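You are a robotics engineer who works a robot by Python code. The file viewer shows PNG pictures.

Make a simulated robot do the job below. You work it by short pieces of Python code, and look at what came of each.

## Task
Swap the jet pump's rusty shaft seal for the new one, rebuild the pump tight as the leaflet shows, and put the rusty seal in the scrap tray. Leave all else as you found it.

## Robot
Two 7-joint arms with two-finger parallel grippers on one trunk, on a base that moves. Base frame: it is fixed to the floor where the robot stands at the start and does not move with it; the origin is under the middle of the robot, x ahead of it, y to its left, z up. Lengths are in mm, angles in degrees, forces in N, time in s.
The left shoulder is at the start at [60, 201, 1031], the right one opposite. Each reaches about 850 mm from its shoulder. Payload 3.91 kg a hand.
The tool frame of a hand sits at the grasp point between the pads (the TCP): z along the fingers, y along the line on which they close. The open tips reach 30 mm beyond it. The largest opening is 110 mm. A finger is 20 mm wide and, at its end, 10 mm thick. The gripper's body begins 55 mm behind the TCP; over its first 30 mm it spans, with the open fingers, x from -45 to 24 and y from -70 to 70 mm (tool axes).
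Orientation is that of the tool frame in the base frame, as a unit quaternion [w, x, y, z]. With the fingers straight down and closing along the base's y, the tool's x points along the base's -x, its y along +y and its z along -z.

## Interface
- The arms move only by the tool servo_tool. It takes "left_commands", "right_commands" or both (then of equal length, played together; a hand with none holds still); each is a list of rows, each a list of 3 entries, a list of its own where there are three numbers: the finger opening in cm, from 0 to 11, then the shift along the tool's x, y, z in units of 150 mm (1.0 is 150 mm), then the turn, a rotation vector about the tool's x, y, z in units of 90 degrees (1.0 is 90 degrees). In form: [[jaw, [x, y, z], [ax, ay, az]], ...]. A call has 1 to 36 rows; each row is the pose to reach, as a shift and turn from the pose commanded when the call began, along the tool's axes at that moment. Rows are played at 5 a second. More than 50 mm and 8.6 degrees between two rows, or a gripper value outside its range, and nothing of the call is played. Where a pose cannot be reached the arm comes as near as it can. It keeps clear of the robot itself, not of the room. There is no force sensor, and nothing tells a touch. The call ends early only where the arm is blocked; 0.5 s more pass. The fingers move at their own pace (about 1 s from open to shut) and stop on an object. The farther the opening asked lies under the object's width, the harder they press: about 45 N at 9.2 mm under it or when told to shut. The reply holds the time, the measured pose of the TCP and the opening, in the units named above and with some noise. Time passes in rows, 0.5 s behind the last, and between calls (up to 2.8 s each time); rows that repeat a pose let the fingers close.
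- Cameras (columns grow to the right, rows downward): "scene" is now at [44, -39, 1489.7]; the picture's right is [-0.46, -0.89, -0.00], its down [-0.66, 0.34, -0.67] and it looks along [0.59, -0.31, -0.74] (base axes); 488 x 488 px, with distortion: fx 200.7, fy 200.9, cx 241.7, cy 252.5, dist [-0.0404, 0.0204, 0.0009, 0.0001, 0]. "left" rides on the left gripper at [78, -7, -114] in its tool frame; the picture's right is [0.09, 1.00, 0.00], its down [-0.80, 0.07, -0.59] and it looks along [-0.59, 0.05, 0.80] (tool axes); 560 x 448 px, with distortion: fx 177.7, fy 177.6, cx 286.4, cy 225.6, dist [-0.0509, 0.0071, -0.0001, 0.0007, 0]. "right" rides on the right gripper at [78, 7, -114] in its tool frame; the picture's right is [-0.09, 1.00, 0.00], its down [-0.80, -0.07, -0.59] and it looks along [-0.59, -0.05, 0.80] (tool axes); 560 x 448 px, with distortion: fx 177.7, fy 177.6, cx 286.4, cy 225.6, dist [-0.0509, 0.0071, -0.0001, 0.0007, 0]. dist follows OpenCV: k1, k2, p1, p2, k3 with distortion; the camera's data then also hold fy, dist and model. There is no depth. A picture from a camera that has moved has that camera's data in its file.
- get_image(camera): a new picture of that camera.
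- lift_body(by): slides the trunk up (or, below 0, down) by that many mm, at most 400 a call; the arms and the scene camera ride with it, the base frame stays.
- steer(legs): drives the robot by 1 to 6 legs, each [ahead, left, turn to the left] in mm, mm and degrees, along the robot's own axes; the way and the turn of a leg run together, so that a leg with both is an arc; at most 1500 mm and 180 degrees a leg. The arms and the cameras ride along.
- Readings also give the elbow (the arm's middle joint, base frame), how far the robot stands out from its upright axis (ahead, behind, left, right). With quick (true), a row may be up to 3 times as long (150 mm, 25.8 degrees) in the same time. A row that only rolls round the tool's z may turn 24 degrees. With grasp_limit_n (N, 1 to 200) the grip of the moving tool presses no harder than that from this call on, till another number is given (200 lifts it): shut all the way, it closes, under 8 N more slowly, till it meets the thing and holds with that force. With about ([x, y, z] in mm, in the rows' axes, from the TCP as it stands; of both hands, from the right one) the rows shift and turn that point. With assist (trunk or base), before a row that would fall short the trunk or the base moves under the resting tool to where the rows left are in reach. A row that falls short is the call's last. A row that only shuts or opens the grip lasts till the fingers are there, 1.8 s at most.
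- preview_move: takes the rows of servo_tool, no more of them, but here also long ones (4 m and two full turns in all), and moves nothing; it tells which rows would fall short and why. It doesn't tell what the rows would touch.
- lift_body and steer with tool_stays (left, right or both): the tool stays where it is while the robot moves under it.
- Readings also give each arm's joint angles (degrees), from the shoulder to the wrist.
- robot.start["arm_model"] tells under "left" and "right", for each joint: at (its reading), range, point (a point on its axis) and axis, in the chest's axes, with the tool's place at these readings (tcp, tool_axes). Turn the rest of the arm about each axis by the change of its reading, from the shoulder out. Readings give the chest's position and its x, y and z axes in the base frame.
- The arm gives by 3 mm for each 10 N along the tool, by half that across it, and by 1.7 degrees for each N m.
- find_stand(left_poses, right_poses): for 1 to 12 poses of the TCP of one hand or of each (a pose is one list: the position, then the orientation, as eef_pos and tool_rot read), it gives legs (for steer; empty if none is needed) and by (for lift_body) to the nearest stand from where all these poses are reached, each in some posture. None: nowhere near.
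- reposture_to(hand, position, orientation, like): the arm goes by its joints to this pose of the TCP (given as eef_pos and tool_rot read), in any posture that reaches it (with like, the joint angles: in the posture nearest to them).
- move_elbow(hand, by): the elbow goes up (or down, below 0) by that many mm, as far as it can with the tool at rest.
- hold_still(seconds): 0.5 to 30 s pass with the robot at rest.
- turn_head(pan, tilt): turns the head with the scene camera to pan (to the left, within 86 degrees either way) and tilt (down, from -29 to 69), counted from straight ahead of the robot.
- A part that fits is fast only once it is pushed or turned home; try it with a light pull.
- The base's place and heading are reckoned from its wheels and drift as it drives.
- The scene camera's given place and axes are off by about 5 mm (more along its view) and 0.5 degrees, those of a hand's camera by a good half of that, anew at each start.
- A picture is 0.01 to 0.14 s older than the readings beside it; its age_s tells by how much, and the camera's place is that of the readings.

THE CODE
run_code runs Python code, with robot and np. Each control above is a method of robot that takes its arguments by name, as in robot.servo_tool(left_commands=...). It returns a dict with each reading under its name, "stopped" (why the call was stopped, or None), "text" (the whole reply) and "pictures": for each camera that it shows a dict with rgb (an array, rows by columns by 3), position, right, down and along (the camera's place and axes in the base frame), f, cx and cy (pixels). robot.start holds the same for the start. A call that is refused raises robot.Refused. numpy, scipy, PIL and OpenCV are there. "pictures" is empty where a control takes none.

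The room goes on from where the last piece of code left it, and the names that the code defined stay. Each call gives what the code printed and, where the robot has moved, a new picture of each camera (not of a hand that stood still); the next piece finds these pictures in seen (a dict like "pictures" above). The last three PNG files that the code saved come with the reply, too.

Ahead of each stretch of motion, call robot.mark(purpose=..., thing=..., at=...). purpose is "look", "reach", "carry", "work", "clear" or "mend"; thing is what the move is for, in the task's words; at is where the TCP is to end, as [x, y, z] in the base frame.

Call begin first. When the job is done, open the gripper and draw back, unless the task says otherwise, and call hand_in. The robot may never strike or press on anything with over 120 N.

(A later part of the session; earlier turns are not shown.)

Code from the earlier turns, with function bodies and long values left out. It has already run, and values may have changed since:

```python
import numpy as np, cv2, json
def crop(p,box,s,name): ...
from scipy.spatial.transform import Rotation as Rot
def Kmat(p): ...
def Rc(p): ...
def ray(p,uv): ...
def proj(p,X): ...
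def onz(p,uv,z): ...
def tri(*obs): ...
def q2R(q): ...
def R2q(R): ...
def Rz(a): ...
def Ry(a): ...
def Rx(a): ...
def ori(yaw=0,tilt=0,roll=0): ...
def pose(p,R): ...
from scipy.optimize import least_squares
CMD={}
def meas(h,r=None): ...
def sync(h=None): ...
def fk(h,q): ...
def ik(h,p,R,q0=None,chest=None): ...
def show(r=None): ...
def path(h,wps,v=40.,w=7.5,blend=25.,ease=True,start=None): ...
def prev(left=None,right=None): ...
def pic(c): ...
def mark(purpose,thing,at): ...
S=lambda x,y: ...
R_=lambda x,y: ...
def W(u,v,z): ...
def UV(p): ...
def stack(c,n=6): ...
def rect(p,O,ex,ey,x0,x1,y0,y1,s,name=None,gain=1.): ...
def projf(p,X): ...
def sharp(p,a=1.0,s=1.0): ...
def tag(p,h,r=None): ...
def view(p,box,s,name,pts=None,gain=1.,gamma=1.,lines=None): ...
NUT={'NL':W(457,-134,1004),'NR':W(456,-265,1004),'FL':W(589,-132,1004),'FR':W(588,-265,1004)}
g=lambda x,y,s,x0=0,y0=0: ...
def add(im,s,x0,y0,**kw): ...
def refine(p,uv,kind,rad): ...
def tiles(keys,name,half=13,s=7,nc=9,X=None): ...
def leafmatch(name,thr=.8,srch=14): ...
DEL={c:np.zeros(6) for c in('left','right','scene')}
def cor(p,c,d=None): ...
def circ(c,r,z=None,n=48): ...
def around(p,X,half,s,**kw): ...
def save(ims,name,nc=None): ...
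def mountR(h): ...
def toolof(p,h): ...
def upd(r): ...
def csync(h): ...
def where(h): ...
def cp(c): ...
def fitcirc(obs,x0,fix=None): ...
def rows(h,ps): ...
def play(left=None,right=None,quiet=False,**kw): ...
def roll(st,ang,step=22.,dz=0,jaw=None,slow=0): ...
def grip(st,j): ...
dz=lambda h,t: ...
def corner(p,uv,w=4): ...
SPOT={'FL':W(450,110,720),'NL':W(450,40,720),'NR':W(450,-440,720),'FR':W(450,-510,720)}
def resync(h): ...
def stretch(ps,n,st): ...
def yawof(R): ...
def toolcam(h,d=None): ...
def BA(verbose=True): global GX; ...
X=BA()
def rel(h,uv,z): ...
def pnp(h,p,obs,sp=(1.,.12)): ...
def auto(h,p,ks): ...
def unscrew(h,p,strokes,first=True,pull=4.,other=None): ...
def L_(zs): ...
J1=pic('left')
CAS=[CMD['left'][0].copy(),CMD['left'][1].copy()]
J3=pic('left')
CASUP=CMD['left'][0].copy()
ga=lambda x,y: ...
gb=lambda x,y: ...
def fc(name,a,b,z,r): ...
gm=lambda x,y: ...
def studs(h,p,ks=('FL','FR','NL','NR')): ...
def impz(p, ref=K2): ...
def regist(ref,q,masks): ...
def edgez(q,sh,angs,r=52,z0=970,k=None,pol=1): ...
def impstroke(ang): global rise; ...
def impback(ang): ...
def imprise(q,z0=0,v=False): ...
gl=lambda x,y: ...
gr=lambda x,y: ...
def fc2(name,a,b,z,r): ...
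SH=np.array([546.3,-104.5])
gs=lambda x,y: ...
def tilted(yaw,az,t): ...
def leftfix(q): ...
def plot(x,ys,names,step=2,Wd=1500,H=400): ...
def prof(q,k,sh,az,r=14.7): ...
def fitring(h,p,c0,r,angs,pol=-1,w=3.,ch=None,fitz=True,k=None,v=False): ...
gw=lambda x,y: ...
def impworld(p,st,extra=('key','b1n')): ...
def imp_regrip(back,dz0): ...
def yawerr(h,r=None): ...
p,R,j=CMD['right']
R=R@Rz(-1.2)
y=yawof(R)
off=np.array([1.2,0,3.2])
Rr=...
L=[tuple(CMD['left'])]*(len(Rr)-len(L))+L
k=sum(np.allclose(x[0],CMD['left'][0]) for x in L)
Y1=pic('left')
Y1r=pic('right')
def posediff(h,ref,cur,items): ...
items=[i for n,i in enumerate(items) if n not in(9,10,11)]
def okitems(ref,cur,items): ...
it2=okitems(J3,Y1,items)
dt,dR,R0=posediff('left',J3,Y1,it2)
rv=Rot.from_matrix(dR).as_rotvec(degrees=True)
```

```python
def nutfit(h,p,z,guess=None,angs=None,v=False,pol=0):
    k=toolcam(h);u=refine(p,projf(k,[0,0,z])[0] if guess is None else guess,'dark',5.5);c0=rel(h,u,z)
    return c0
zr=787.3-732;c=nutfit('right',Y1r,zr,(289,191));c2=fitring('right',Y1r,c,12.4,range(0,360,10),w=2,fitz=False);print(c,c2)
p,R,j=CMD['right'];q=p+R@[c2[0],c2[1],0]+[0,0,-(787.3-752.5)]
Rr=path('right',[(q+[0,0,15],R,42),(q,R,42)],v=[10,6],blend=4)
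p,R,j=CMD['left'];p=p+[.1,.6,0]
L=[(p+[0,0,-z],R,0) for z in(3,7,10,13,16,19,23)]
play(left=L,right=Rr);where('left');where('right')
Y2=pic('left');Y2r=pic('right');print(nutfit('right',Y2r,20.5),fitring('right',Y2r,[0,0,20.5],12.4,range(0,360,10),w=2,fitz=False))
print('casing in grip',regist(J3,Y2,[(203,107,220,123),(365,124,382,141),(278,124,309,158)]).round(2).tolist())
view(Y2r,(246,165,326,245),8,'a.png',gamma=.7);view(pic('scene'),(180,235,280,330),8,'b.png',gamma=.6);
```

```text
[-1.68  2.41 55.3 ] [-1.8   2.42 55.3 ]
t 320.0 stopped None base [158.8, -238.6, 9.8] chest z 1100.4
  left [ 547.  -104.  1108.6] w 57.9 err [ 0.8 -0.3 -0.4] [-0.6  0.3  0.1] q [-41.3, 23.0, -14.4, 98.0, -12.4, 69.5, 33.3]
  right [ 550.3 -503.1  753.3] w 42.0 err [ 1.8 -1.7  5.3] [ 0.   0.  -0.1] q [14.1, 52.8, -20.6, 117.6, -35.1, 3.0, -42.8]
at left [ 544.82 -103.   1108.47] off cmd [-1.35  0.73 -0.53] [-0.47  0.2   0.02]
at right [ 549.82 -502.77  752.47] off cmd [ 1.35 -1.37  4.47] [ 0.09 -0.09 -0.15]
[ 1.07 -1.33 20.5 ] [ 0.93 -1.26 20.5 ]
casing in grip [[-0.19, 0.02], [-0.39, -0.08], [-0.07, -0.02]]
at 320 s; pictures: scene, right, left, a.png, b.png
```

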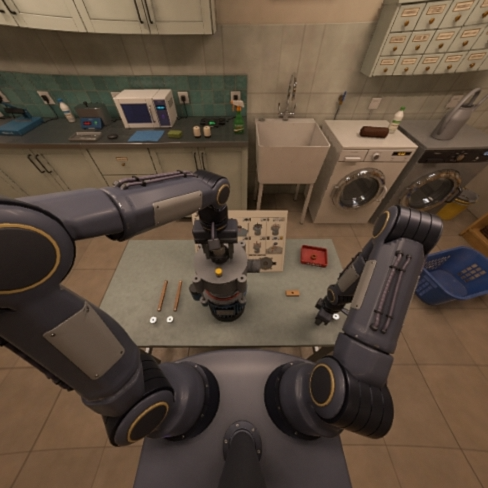

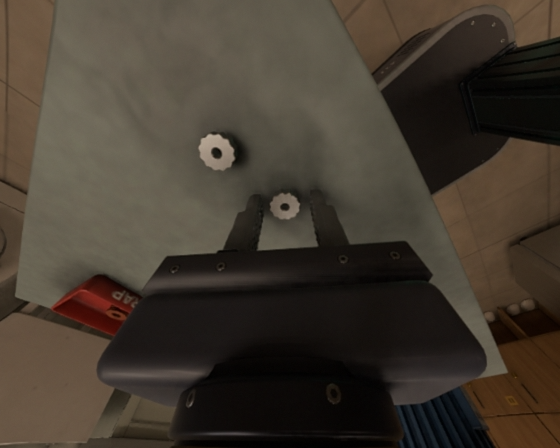

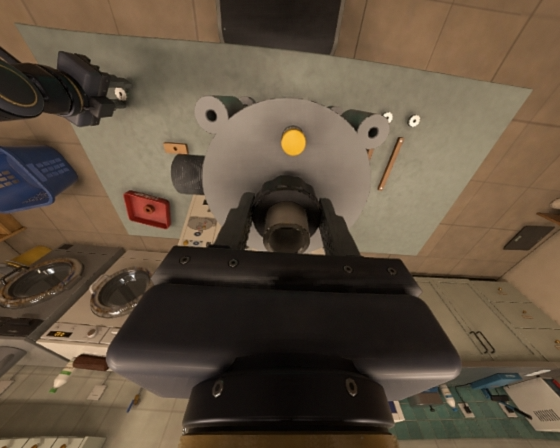

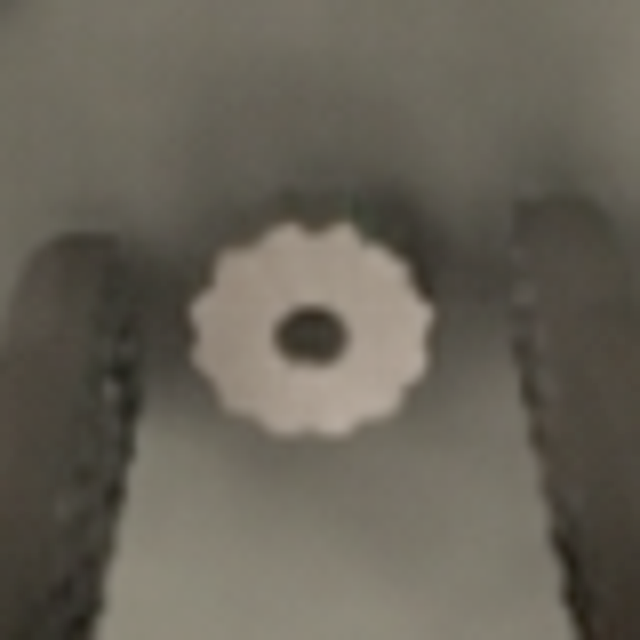

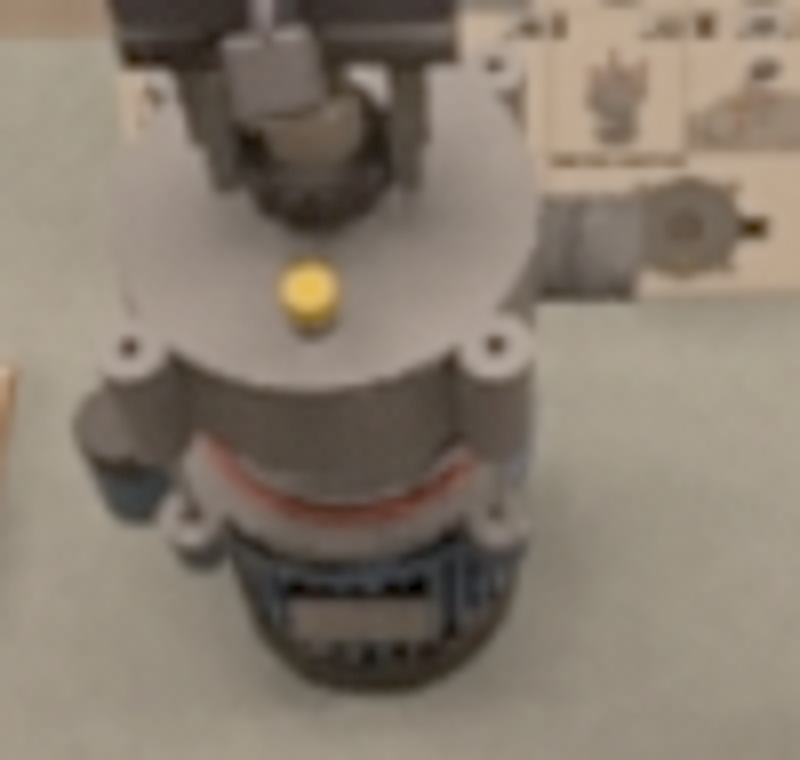

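```python
p,R,j=CMD['left'];e=np.r_[CAS[0][:2]+[0,.2],CAS[0][2]]
L=path('left',[(e+[0,0,14],R,0),(e+[0,0,-4],R,0)],v=[12,4.5],blend=3)
p,R,j=CMD['right'];q=p+R@[.8,-1.1,0]
Rr=[(q,R,42)]*2+[(q,R,0)]
play(left=L,right=Rr);where('left')
Y3=pic('left');Y3r=pic('right');print(nutfit('right',Y3r,20.5))
print('casing in grip',regist(J1,Y3,[(278,124,309,158)]).round(2).tolist())
save([view(E,(166,70,426,200),5,None,gamma=.8) for E in(J1,Y3)],'a.png',1);view(Y3r,(246,165,326,245),8,'b.png',gamma=.7);
```

```text
t 322.3 stopped None base [158.8, -238.5, 9.8] chest z 1101.4
  left [ 546.7 -103.9 1036.7] w 57.9 err [0.6 0.2 4.7] [-0.2  0.1  0.1] q [-38.7, 28.9, -14.8, 104.7, -12.9, 56.5, 33.5]
  right [ 550.6 -503.6  752.3] w 25.6 err [ 1.5 -1.   4.3] [-0.4  0.  -0.1] q [13.8, 53.1, -20.9, 117.3, -35.0, 3.1, -42.6]
at left [ 546.67 -103.68 1036.61] off cmd [0.61 0.45 4.61] [-0.34  0.05  0.14]
[ 0.59 -0.34 20.5 ]
casing in grip [[-0.08, -0.09]]
at 322 s; pictures: scene, right, left, a.png, b.png
```

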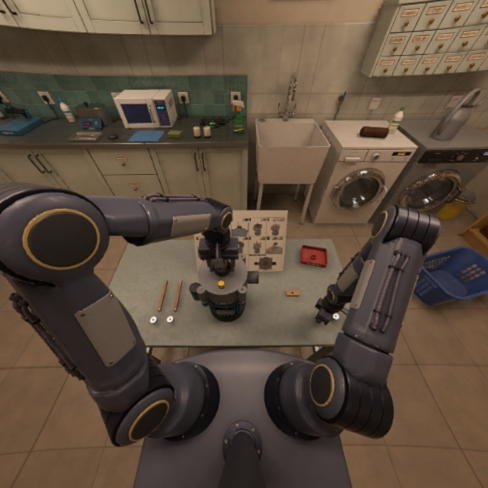

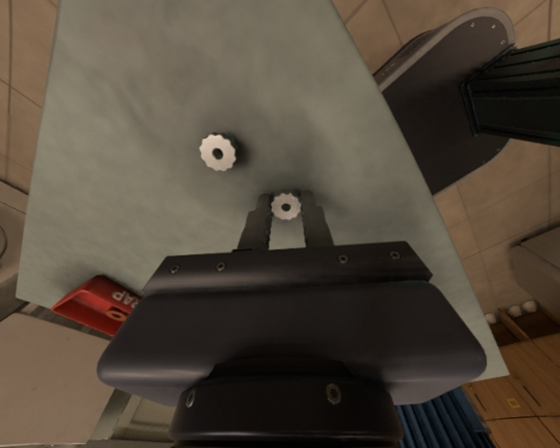

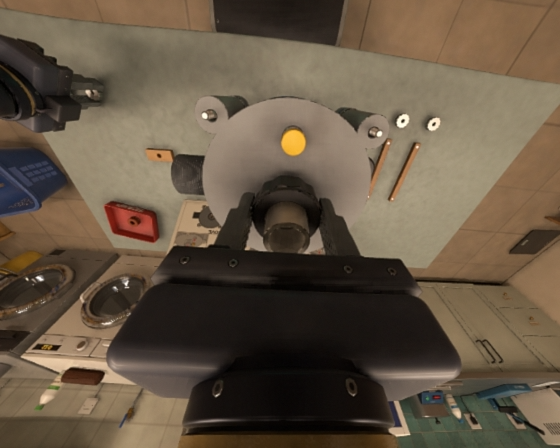

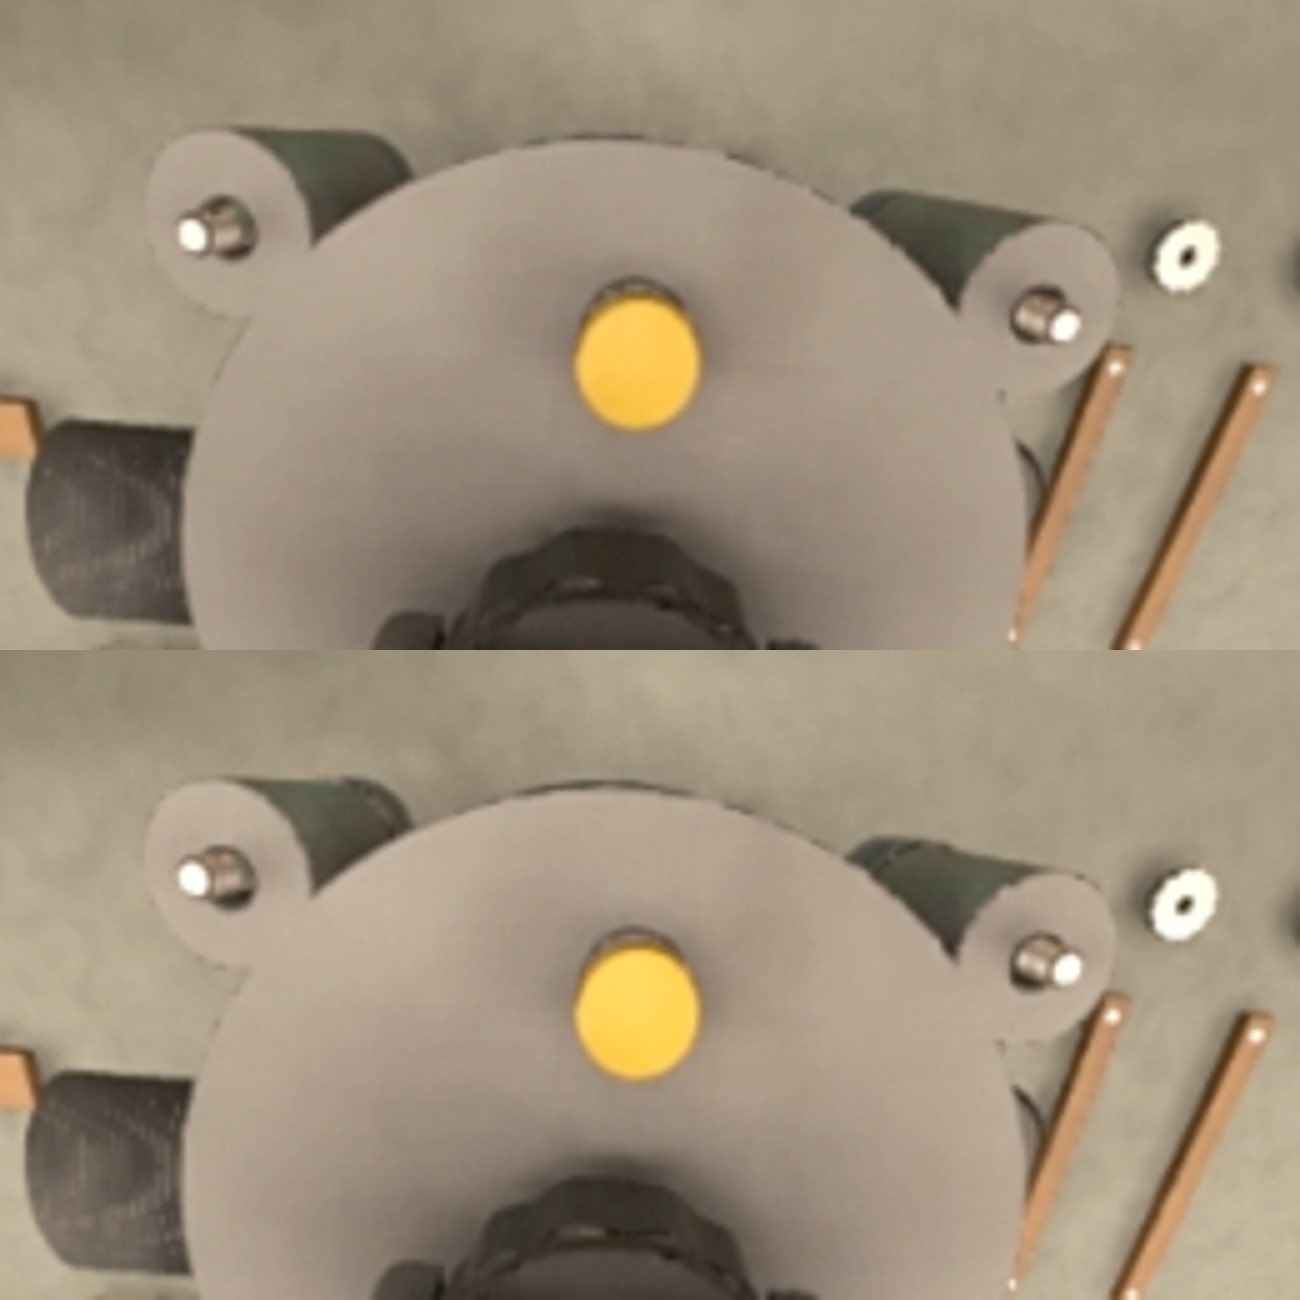

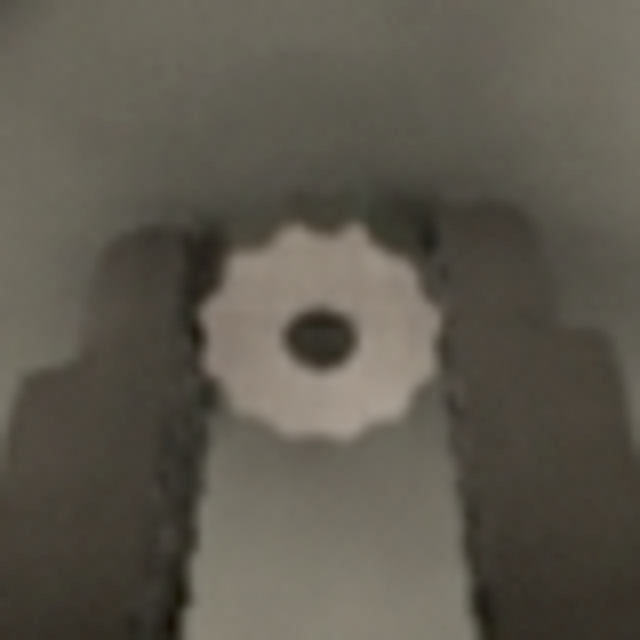

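```python
p,R,j=CMD['left'];q=p+W(-1.2,0,0)
mark('work','pump casing',CAS[0])
play(left=[(q+[0,0,2],R,0),(q+[0,0,-1],R,0),(q+[0,0,-3.5],R,0)]);where('left')
Y4=pic('left')
def spots(p): return np.array([refine(p,u,'spot',4) for u in((204,116.5),(378.5,134.5))])
print(spots(J1),spots(Y3)-spots(J1),spots(Y4)-spots(J1))
print('casing in grip',regist(J1,Y4,[(278,124,309,158),(194,95,212,110),(372,112,390,126)]).round(2).tolist())
save([view(E,(186,85,406,160),7,None,gamma=.7) for E in(J1,Y4)],'a.png',1)
```

```text
t 323.2 stopped None base [158.8, -238.5, 9.8] chest z 1101.5
  left [ 546.7 -103.9 1036.6] w 57.9 err [1.8 0.4 8.1] [-0.2  0.1  0. ] q [-38.6, 28.9, -14.7, 104.7, -12.9, 56.5, 33.5]
  right [ 550.5 -503.6  752.3] w 25.6 err [ 1.4 -1.   4.3] [-0.4  0.  -0.1] q [13.8, 53.2, -20.9, 117.2, -35.0, 3.1, -42.6]
at left [ 546.63 -103.68 1036.54] off cmd [1.75 0.66 8.04] [-0.34  0.02  0.14]
[[204.13 116.69]
 [378.52 134.95]] [[ 0.17 -1.46]
 [ 0.53 -1.62]] [[ 0.15 -1.39]
 [ 0.57 -1.53]]
casing in grip [[-0.08, -0.04], [-0.36, -0.17], [-0.4, -0.02]]
at 323 s; pictures: scene, a.png
```

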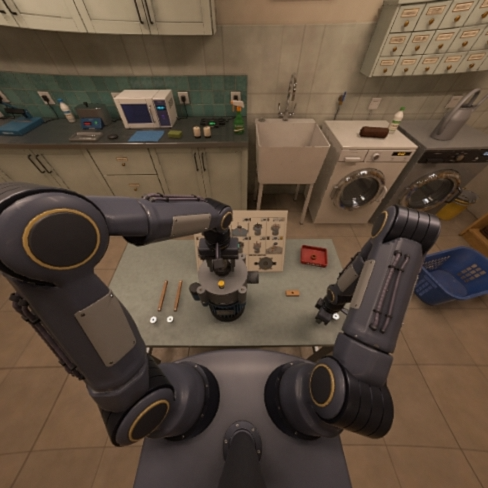

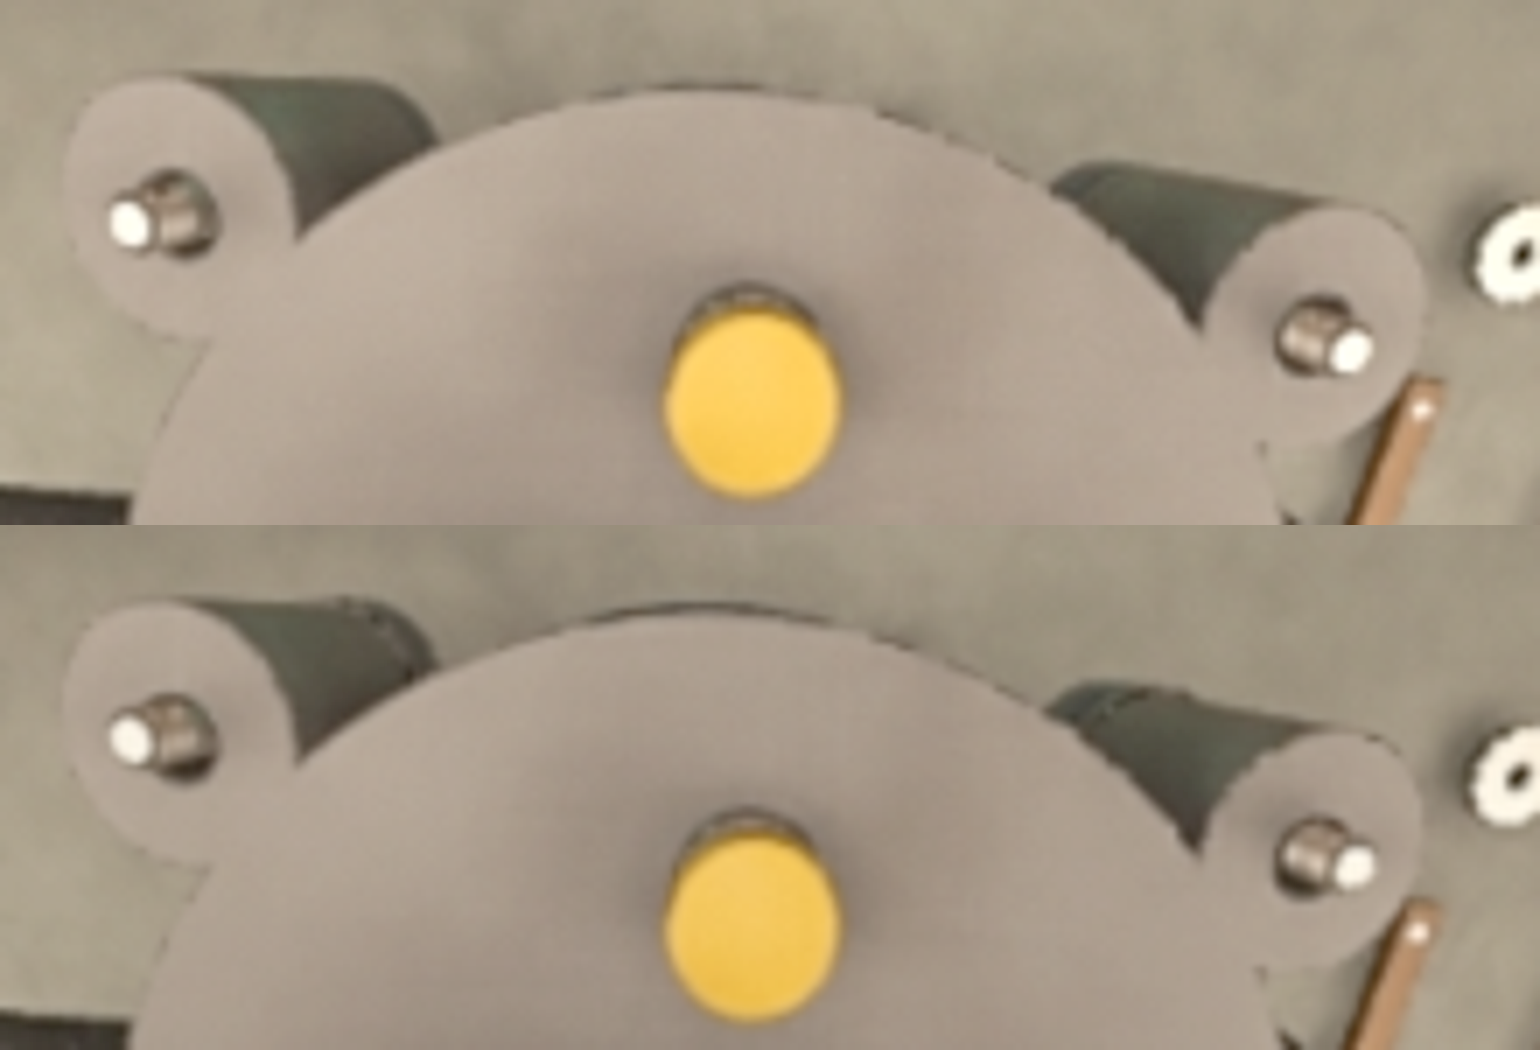

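```python
p,R,j=CMD['left'];q=np.r_[p[:2],0]+W(-.1,.3,0)
play(left=[(q+[0,0,z],R,0) for z in(1034,1038.7,1038.7,1036,1032)]);where('left')
Y5=pic('left');print(spots(Y5)-spots(J1))
print('casing in grip',regist(J1,Y5,[(278,124,309,158),(194,95,212,110),(372,112,390,126)]).round(2).tolist())
save([view(E,(186,85,406,160),7,None,gamma=.7) for E in(J1,Y5)],'a.png',1)
```

```text
t 324.5 stopped None base [158.8, -238.6, 9.8] chest z 1101.5
  left [ 546.5 -105.1 1036.2] w 57.9 err [ 1.8 -1.   4.2] [-0.2  0.1  0. ] q [-38.8, 28.7, -14.7, 105.1, -13.0, 56.4, 33.7]
  right [ 550.5 -504.   752.6] w 25.6 err [ 1.4 -1.4  4.6] [-0.4  0.  -0.1] q [13.7, 53.1, -20.9, 117.3, -35.0, 3.1, -42.6]
at left [ 544.87 -103.81 1037.09] off cmd [0.14 0.25 5.09] [-0.19  0.11  0.11]
[[ 0.91  1.49]
 [-0.    1.01]]
casing in grip [[-0.07, -0.04], [-0.21, 0.36], [-0.56, 0.03]]
at 324 s; pictures: scene, a.png
```

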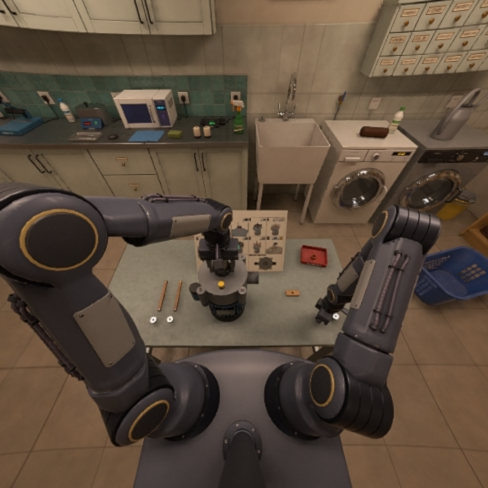

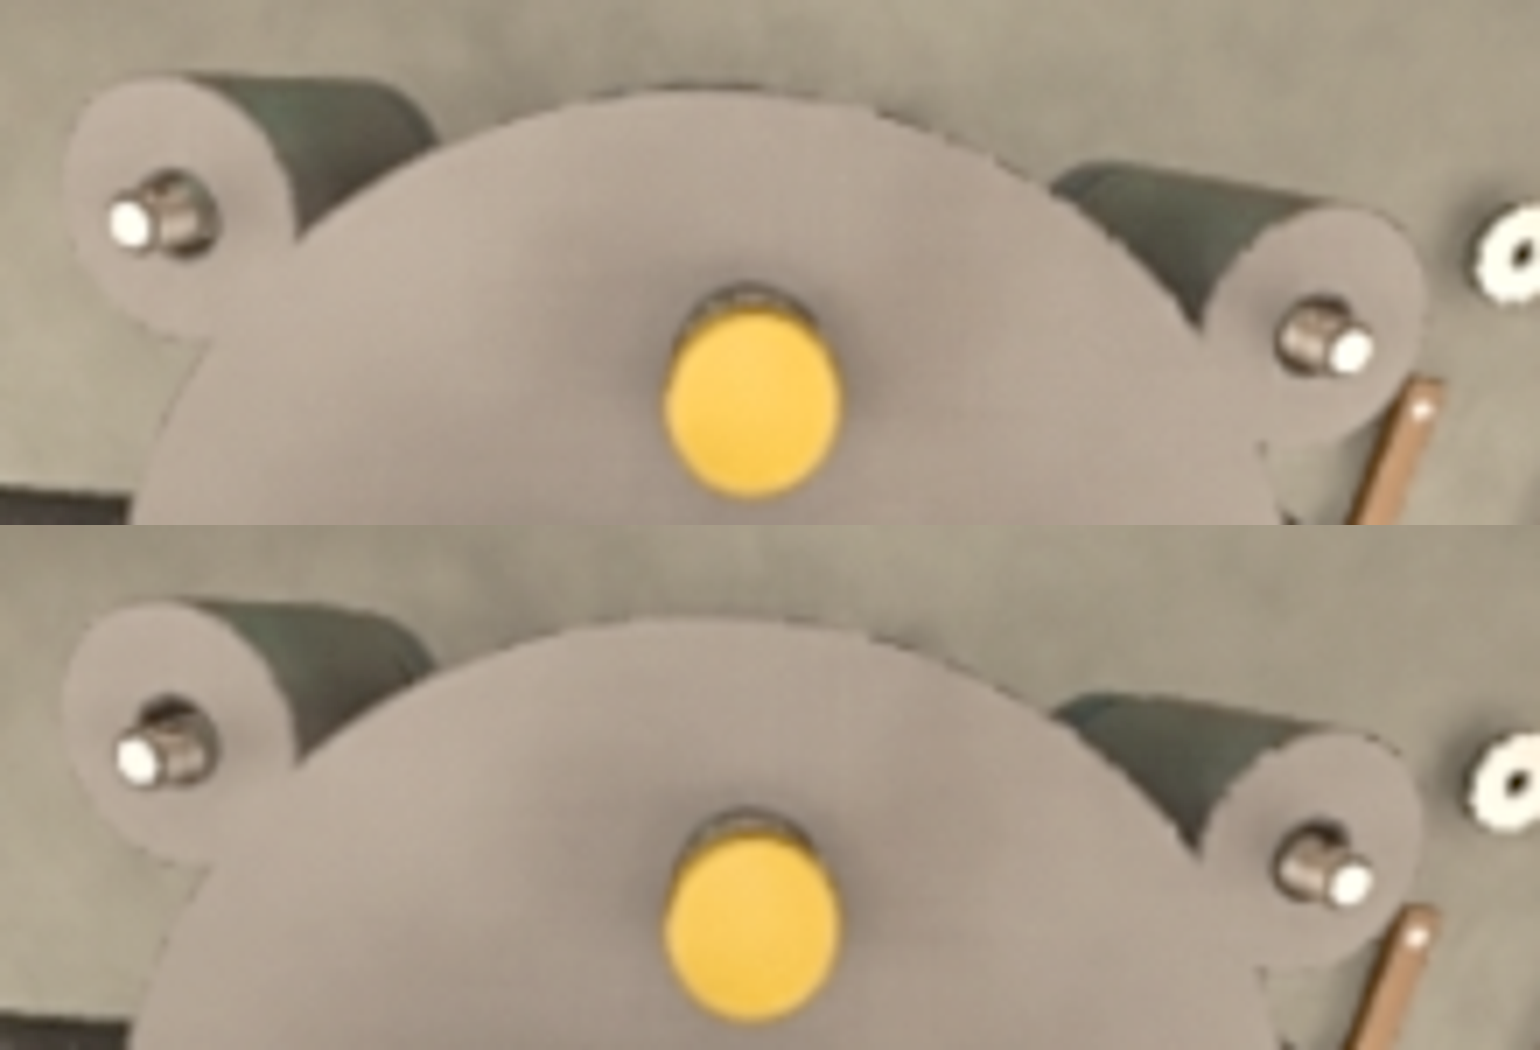

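```python
p,R,j=CMD['left'];q=np.r_[p[:2],0]+W(.7,.2,0)
play(left=[(q+[0,0,z],R,0) for z in(1035.5,1038.2,1036,1032)]);where('left')
Y6=pic('left');print(spots(Y6)-spots(J1))
save([view(E,(186,85,406,160),7,None,gamma=.7) for E in(J1,Y6)],'a.png',1)
```

```text
t 325.5 stopped None base [158.8, -238.6, 9.8] chest z 1101.4
  left [ 546.1 -102.7 1036.9] w 57.9 err [0.7 1.  4.9] [-0.2  0.1  0.1] q [-38.7, 28.6, -14.7, 105.1, -13.0, 56.4, 33.7]
  right [ 550.4 -503.9  752.6] w 25.6 err [ 1.3 -1.3  4.6] [-0.4  0.  -0.1] q [13.7, 53.1, -20.9, 117.3, -35.0, 3.1, -42.6]
at left [ 545.69 -104.47 1037.24] off cmd [ 0.3  -0.73  5.24] [-0.22  0.14  0.19]
[[-0.08  0.69]
 [-0.75  0.52]]
at 325 s; pictures: scene, a.png
```

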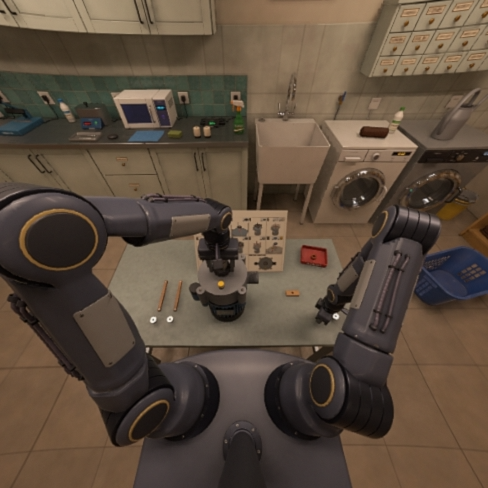

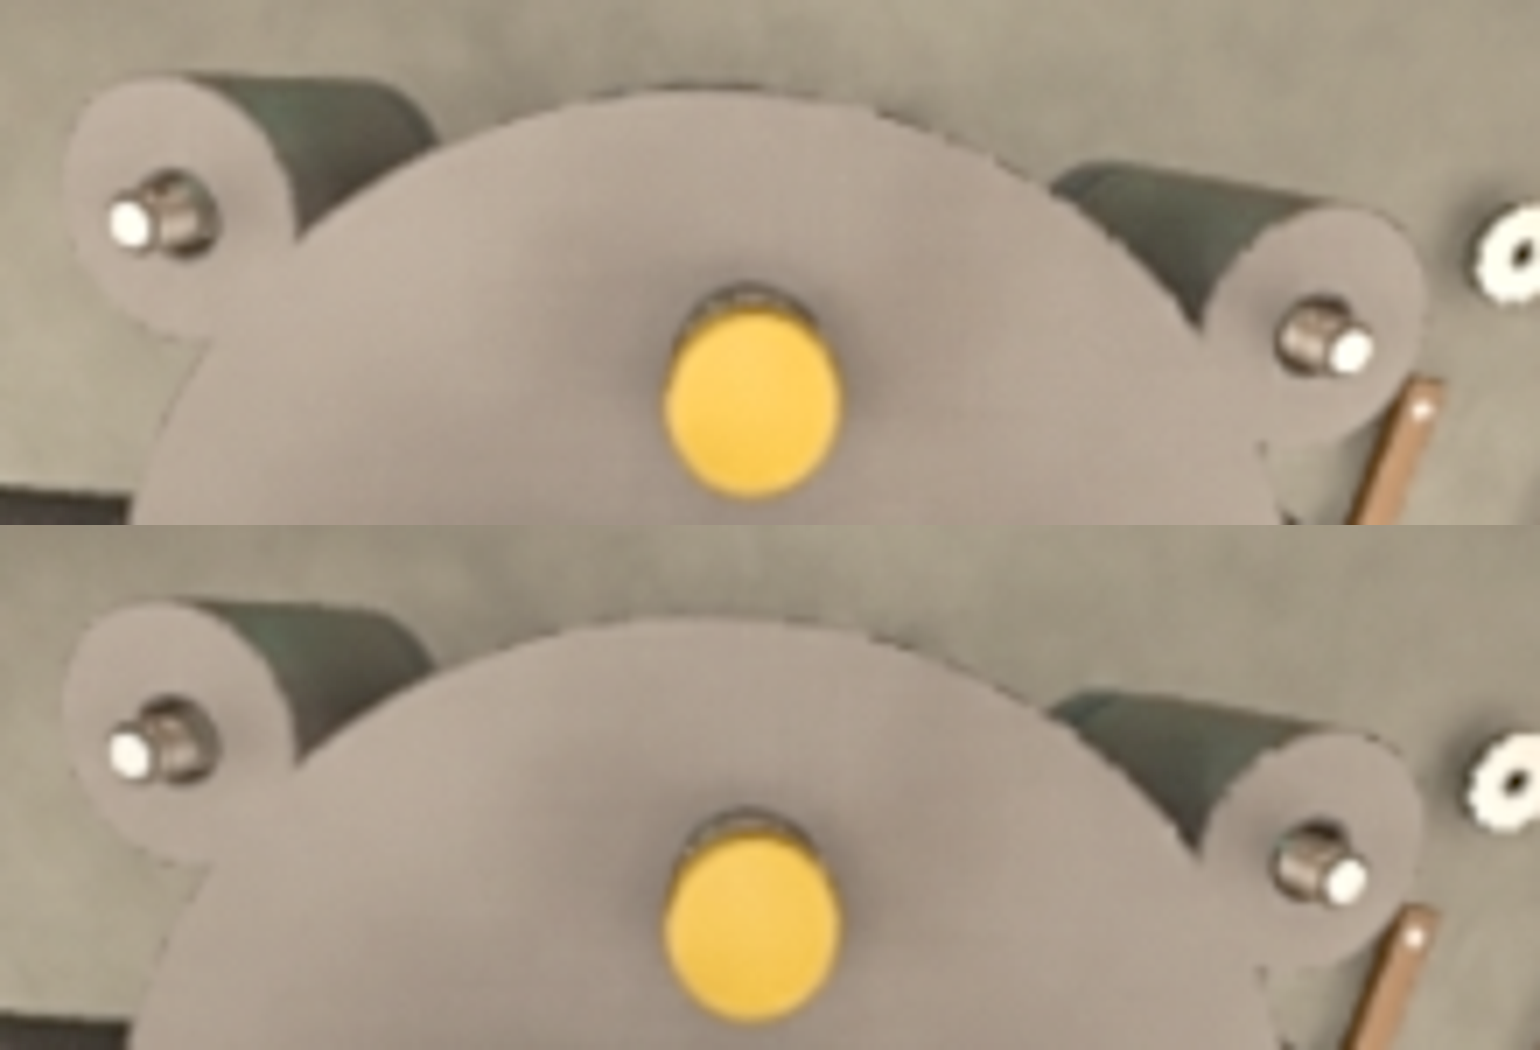

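```python
p,R,j=CMD['left'];p=p+[0,0,2.5]
mark('clear','pump casing',p+[0,0,68])
play(left=[(p,R,0),(p,R,78)],quiet=True)
offL=np.array([1.,-1.,0.]);offR=np.array([-.5,-.5,2.5])
L=path('left',[(p+[0,0,70],ori(14),78),(W(490,20,1085),ori(40),44),(SPOT['FL']+[0,0,170]-offL,ori(78),44),(SPOT['FL']+[0,0,66]-offL,ori(90),44)],v=[24,36,36,24],blend=30)
q,R,j=CMD['right'];y=yawof(R);print(y)
Rr=path('right',[(q+[0,0,40],ori(y+12),0),(W(450,-470,1000),ori(y+95),0),(W(452,-340,1066),ori(y+155),0),(np.r_[NUT['NR'][:2],1064]-offR,ori(250),0),(np.r_[NUT['NR'][:2],1041]-offR,ori(250),0)],v=[20,42,40,30,14],w=8.2,blend=22)
print(len(L),len(Rr));print([(int(UV(a[0])[1]),int(UV(b[0])[1])) for a,b in zip(L,Rr)])
prev(left=L,right=Rr)
mark('carry','casing nut (near right)',np.r_[NUT['NR'][:2],1027.5])
play(left=L,right=Rr);where('left');where('right')
Z1=pic('right');Z1l=pic('left');print(nutfit('right',Z1,20.5))
view(cor(Z1,'right'),(80,0,520,250),4,'a.png',gamma=.8,pts=[X['s'+k] for k in NUT]+[X['yel'],X['key']]);
```

```text
62.19999999999986
21 27
[(-198, -591), (-198, -591), (-197, -586), (-178, -574), (-144, -563), (-110, -551), (-75, -539), (-40, -528), (-6, -516), (21, -505), (38, -493), (52, -481), (67, -469), (81, -453), (95, -436), (107, -418), (110, -401), (110, -384), (110, -367), (110, -350), (110, -332)]
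every row is in reach
t 332.7 stopped None base [158.8, -238.6, 9.8] chest z 1101.7
  left [423.  186.2 783.5] w 43.9 err [ 1.1 -1.9 -2. ] [-0.5  0.3  0.2] q [14.6, 46.6, -25.9, 116.9, 9.9, 9.4, 39.2]
  right [ 493.7 -179.5 1041.5] w 25.6 err [0.1 1.1 3. ] [ 0.1  0.1 -0.4] q [-8.1, 33.6, 41.4, 110.5, -38.7, 65.7, -169.1]
at left [422.92 186.95 784.05] off cmd [ 1.01 -1.2  -1.45] [-0.38  0.43  0.02]
at right [ 495.51 -179.57 1040.58] off cmd [1.9  0.99 2.08] [-0.07  0.17 -0.14]
[ 1.33 -0.18 20.5 ]
at 333 s; pictures: scene, right, left, a.png
```

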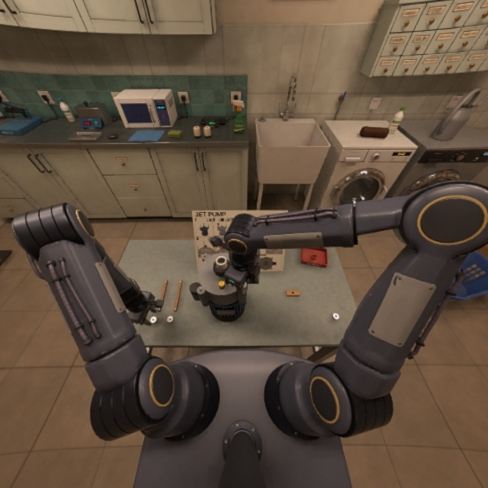

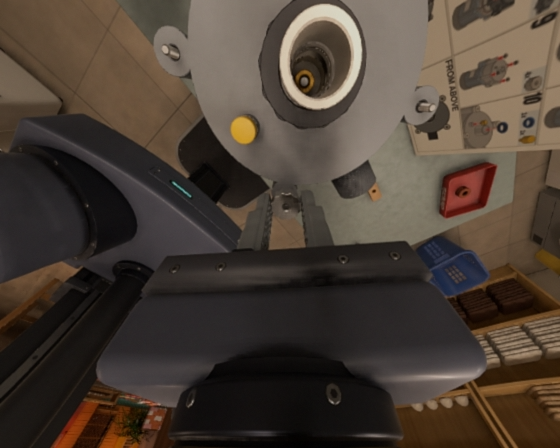

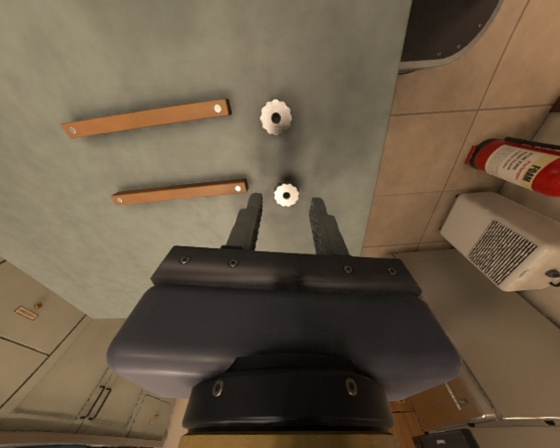

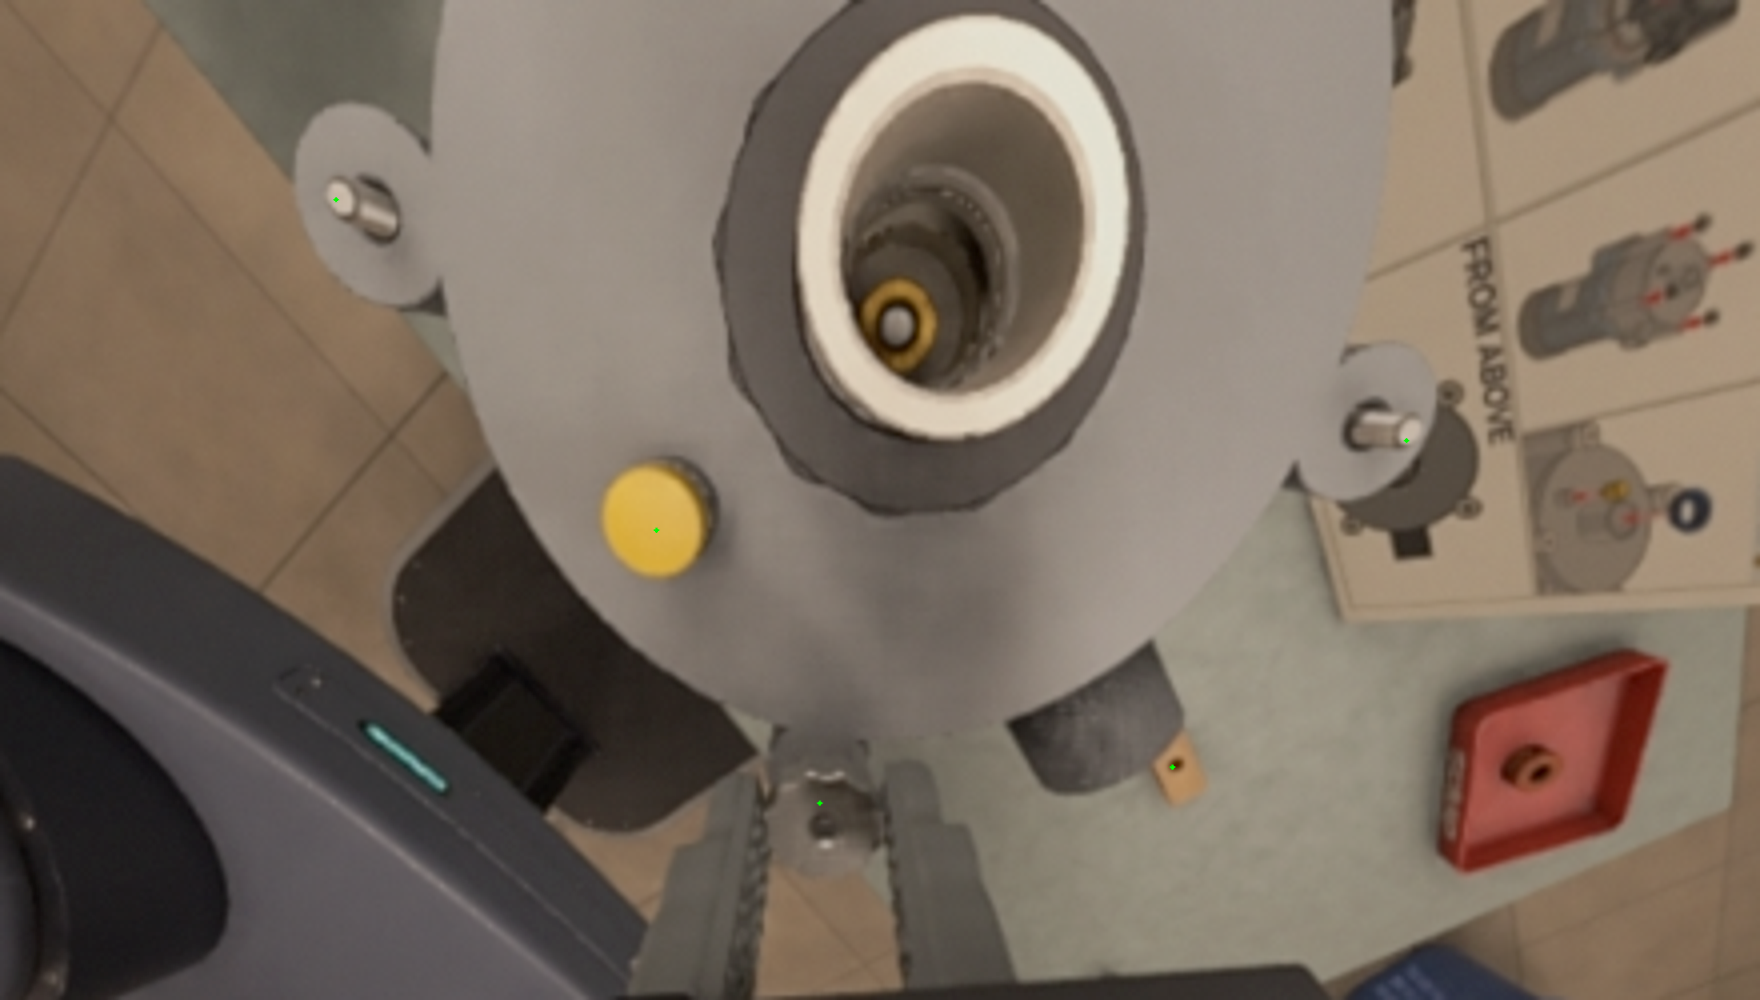

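```python
gz=lambda x,y:g(x,y,4,80,0)
ob=[('sNL',refine(Z1,gz(341,199),'spot',4)),('sFR',refine(Z1,gz(1410,431),'spot',3.5)),('shaft',gz(897,325)),('key',gz(1177,764)),(X['yel']+W(-.45,.3,0),gz(653,521))]
print(ob)
k,t,R=pnp('right',Z1,ob)
def nutc(h,p,z=20.5,v=False):
    c=nutfit(h,p,z);c2=fitring(h,p,c,12.4,[a for a in range(0,360,10) if min(abs(a-90),abs(a-270))>35],w=2,fitz=False,pol=0);return c,c2
print(nutc('right',Z1),nutc('right',Y3r))
print('stud in tool',R.T@(X['sNR']-t),'base diff',X['sNR'][:2]-(t+R@[.6,-.2,32.5])[:2])
save([view(E,(261,178,311,228),14,None,gamma=.6) for E in(Y3r,Z1)],'a.png')
```

```text
[('sNL', array([165.13,  48.75])), ('sFR', array([431.73, 107.93])), ('shaft', (303.875, 80.875)), ('key', (373.875, 190.625)), (array([ 491.91, -114.19, 1011.84]), (242.875, 129.875))]
pnp right [ 494.81 -180.16 1041.75] off cmd [1.2  0.4  3.25] [ 0.05  0.41 -0.27] res [-0.2 -0.2 -0.1 -0.  -0.2 -0.3 -0.3  0.1  0.7  0.7]
(array([ 1.33, -0.18, 20.5 ]), array([ 0.38, -0.81, 20.5 ])) (array([ 0.59, -0.34, 20.5 ]), array([ 0.53, -0.32, 20.5 ]))
stud in tool [-1.37 -1.01 38.76] base diff [-1.49 -1.56]
at 333 s; pictures: a.png
```

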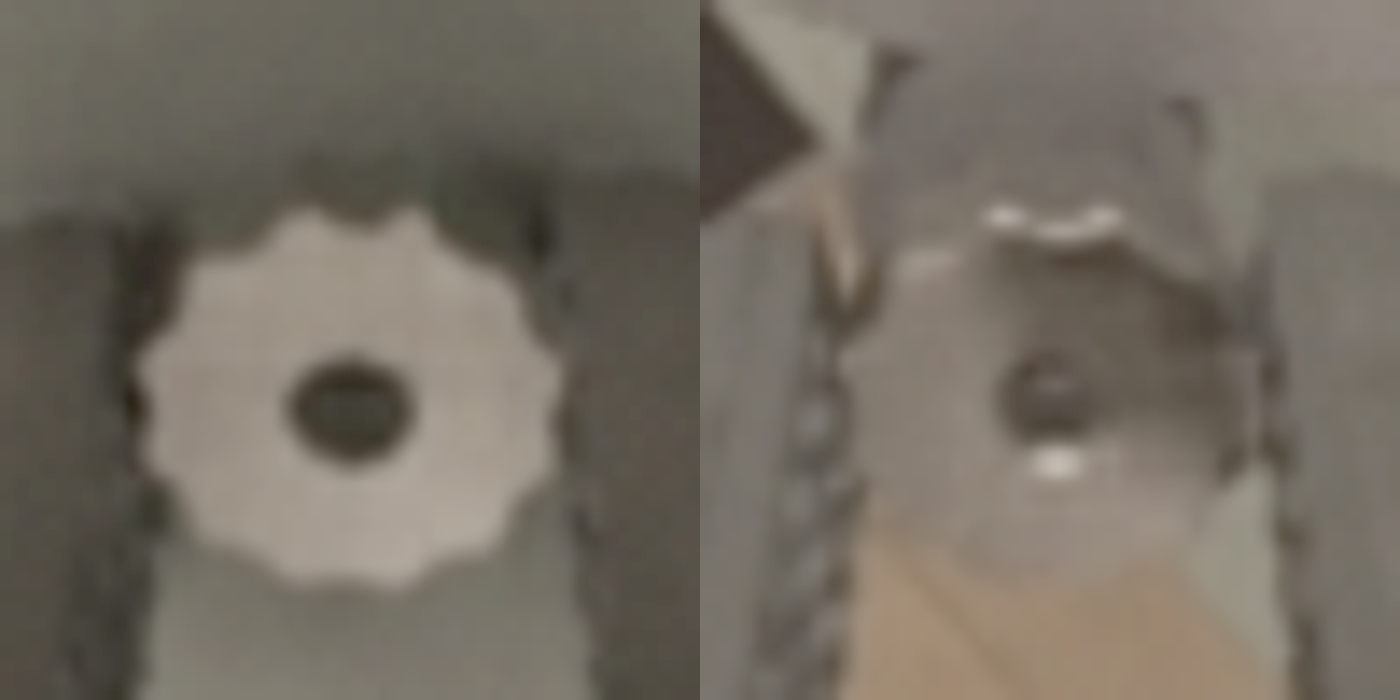

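```python
zl=783.8-732;c=nutfit('left',Z1l,zl,(286,195));print(c)
p,R,j=CMD['left'];q=p+R@[c[0],c[1],0]+[0,0,-(783.8-752.5)]
L=path('left',[(q+[0,0,15],R,42),(q,R,42)],v=[8,4.5],blend=4)
p,R,j=CMD['right'];q=p+[-1.5,-1.55,0]
Rr=[(q+[0,0,-z],R,0) for z in(1,3,5,7,10,13,16.5)]
play(left=L,right=Rr);where('right');where('left')
Z2=pic('right');Z2l=pic('left');print(nutc('left',Z2l))
save([view(E,(261,178,311,228),14,None,gamma=.6) for E in(Z1,Z2)],'a.png')
```

```text
[-0.9   0.52 51.8 ]
t 334.7 stopped None base [158.8, -238.6, 9.8] chest z 1101.8
  left [422.  188.2 752.1] w 41.9 err [ 0.6 -0.8 -2.1] [-0.5  0.2  0.2] q [18.7, 51.6, -22.9, 114.5, 10.3, 5.8, 38.3]
  right [ 492.7 -181.3 1026.8] w 25.6 err [0.6 0.8 4.8] [-0.2  0.1 -0.1] q [-8.2, 34.8, 40.4, 111.9, -40.3, 63.8, -168.0]
at right [ 493.   -180.15 1026.79] off cmd [0.89 1.96 4.79] [-0.3   0.19 -0.11]
at left [421.87 186.64 752.35] off cmd [ 0.48 -2.4  -1.85] [-0.42  0.15  0.09]
(array([ 0.02, -0.5 , 20.5 ]), array([-0.09, -0.71, 20.5 ]))
at 335 s; pictures: scene, right, left, a.png
```

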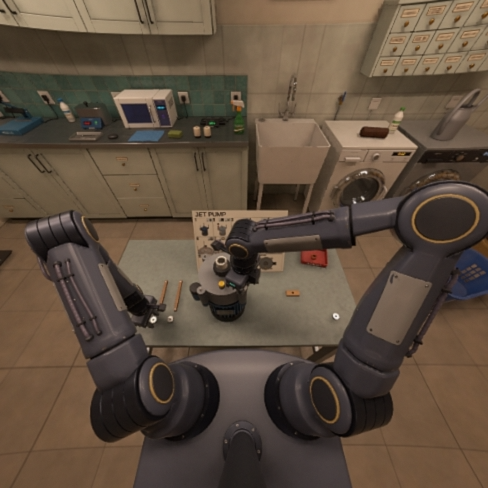

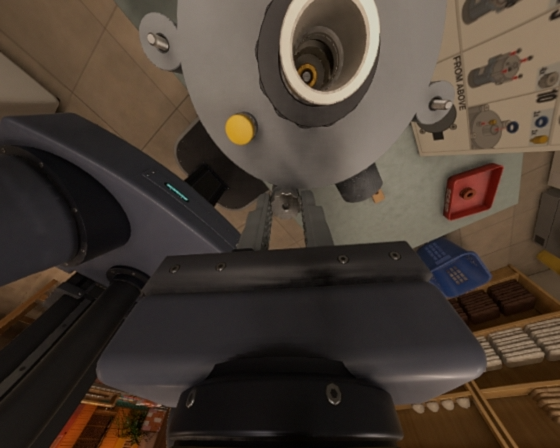

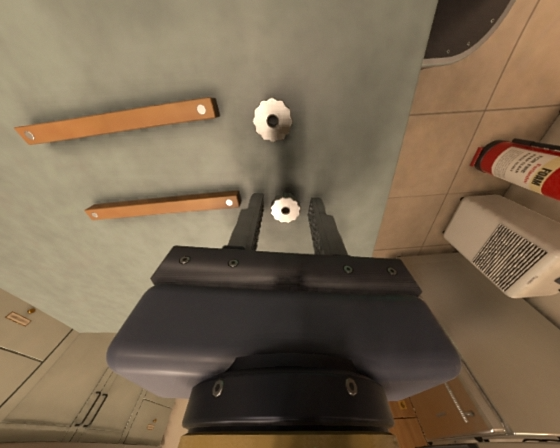

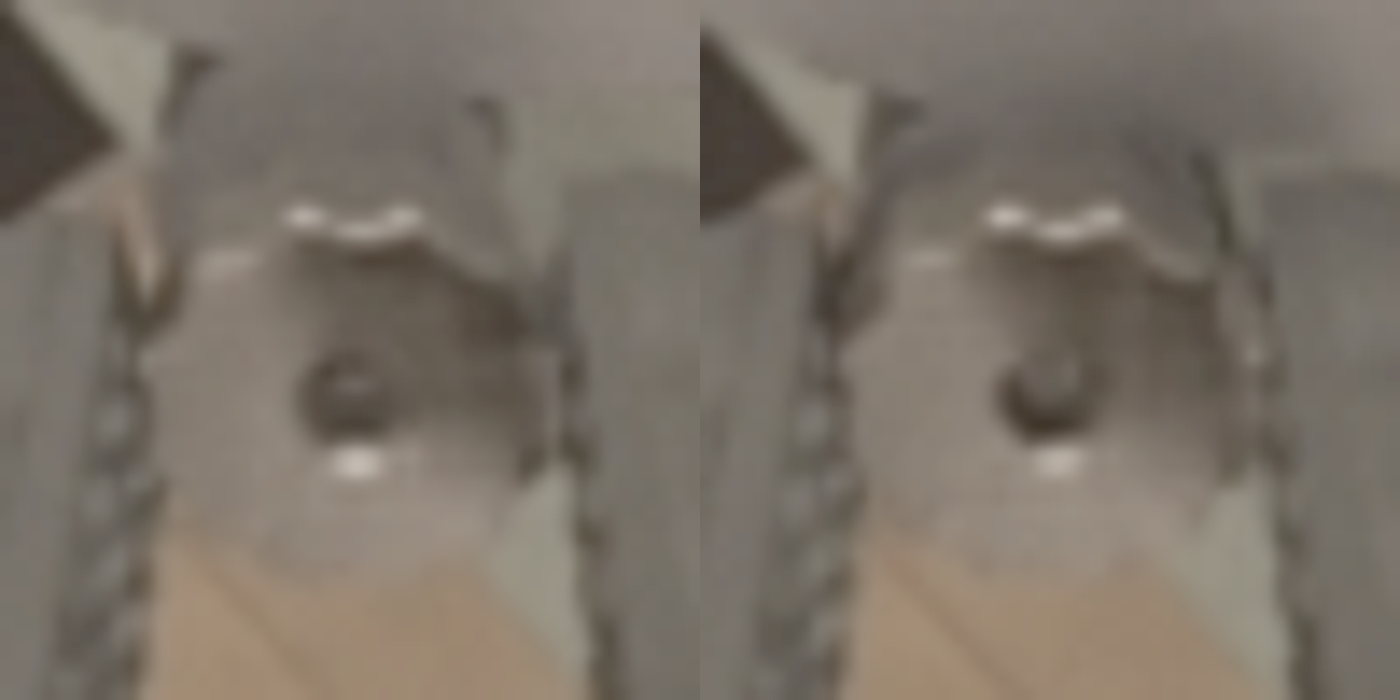

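```python
print(CMD)
where('left');where('right')
```

```text
{'left': [array([421.39, 189.04, 754.2 ]), array([[-0., -1.,  0.],
       [-1.,  0.,  0.],
       [-0.,  0., -1.]]), 42], 'right': [array([ 492.1 , -182.11, 1022.  ]), array([[ 0.34,  0.94,  0.  ],
       [ 0.94, -0.34,  0.  ],
       [ 0.  ,  0.  , -1.  ]]), 0]}
at left [421.87 186.64 752.35] off cmd [ 0.48 -2.4  -1.85] [-0.42  0.15  0.09]
at right [ 493.   -180.15 1026.79] off cmd [0.89 1.96 4.79] [-0.3   0.19 -0.11]
at 335 s; pictures: none, as the robot has not moved
```

```python
show()
pl,pr,ps=pic('left'),pic('right'),pic('scene')
save([view(pl,(0,0,560,448),2,None)],'l.png');save([view(pr,(0,0,560,448),2,None)],'r.png');view(ps,(0,0,488,488),2,'s.png');
```

```text
t 334.7 stopped None base [158.8, -238.6, 9.8] chest z 1101.8
  left [422.  188.2 752.1] w 41.9 err [ 0.6 -0.8 -2.1] [-0.5  0.2  0.2] q [18.7, 51.6, -22.9, 114.5, 10.3, 5.8, 38.3]
  right [ 492.7 -181.3 1026.8] w 25.6 err [0.6 0.8 4.8] [-0.2  0.1 -0.1] q [-8.2, 34.8, 40.4, 111.9, -40.3, 63.8, -168.0]
at 335 s; pictures: l.png, r.png, s.png
```

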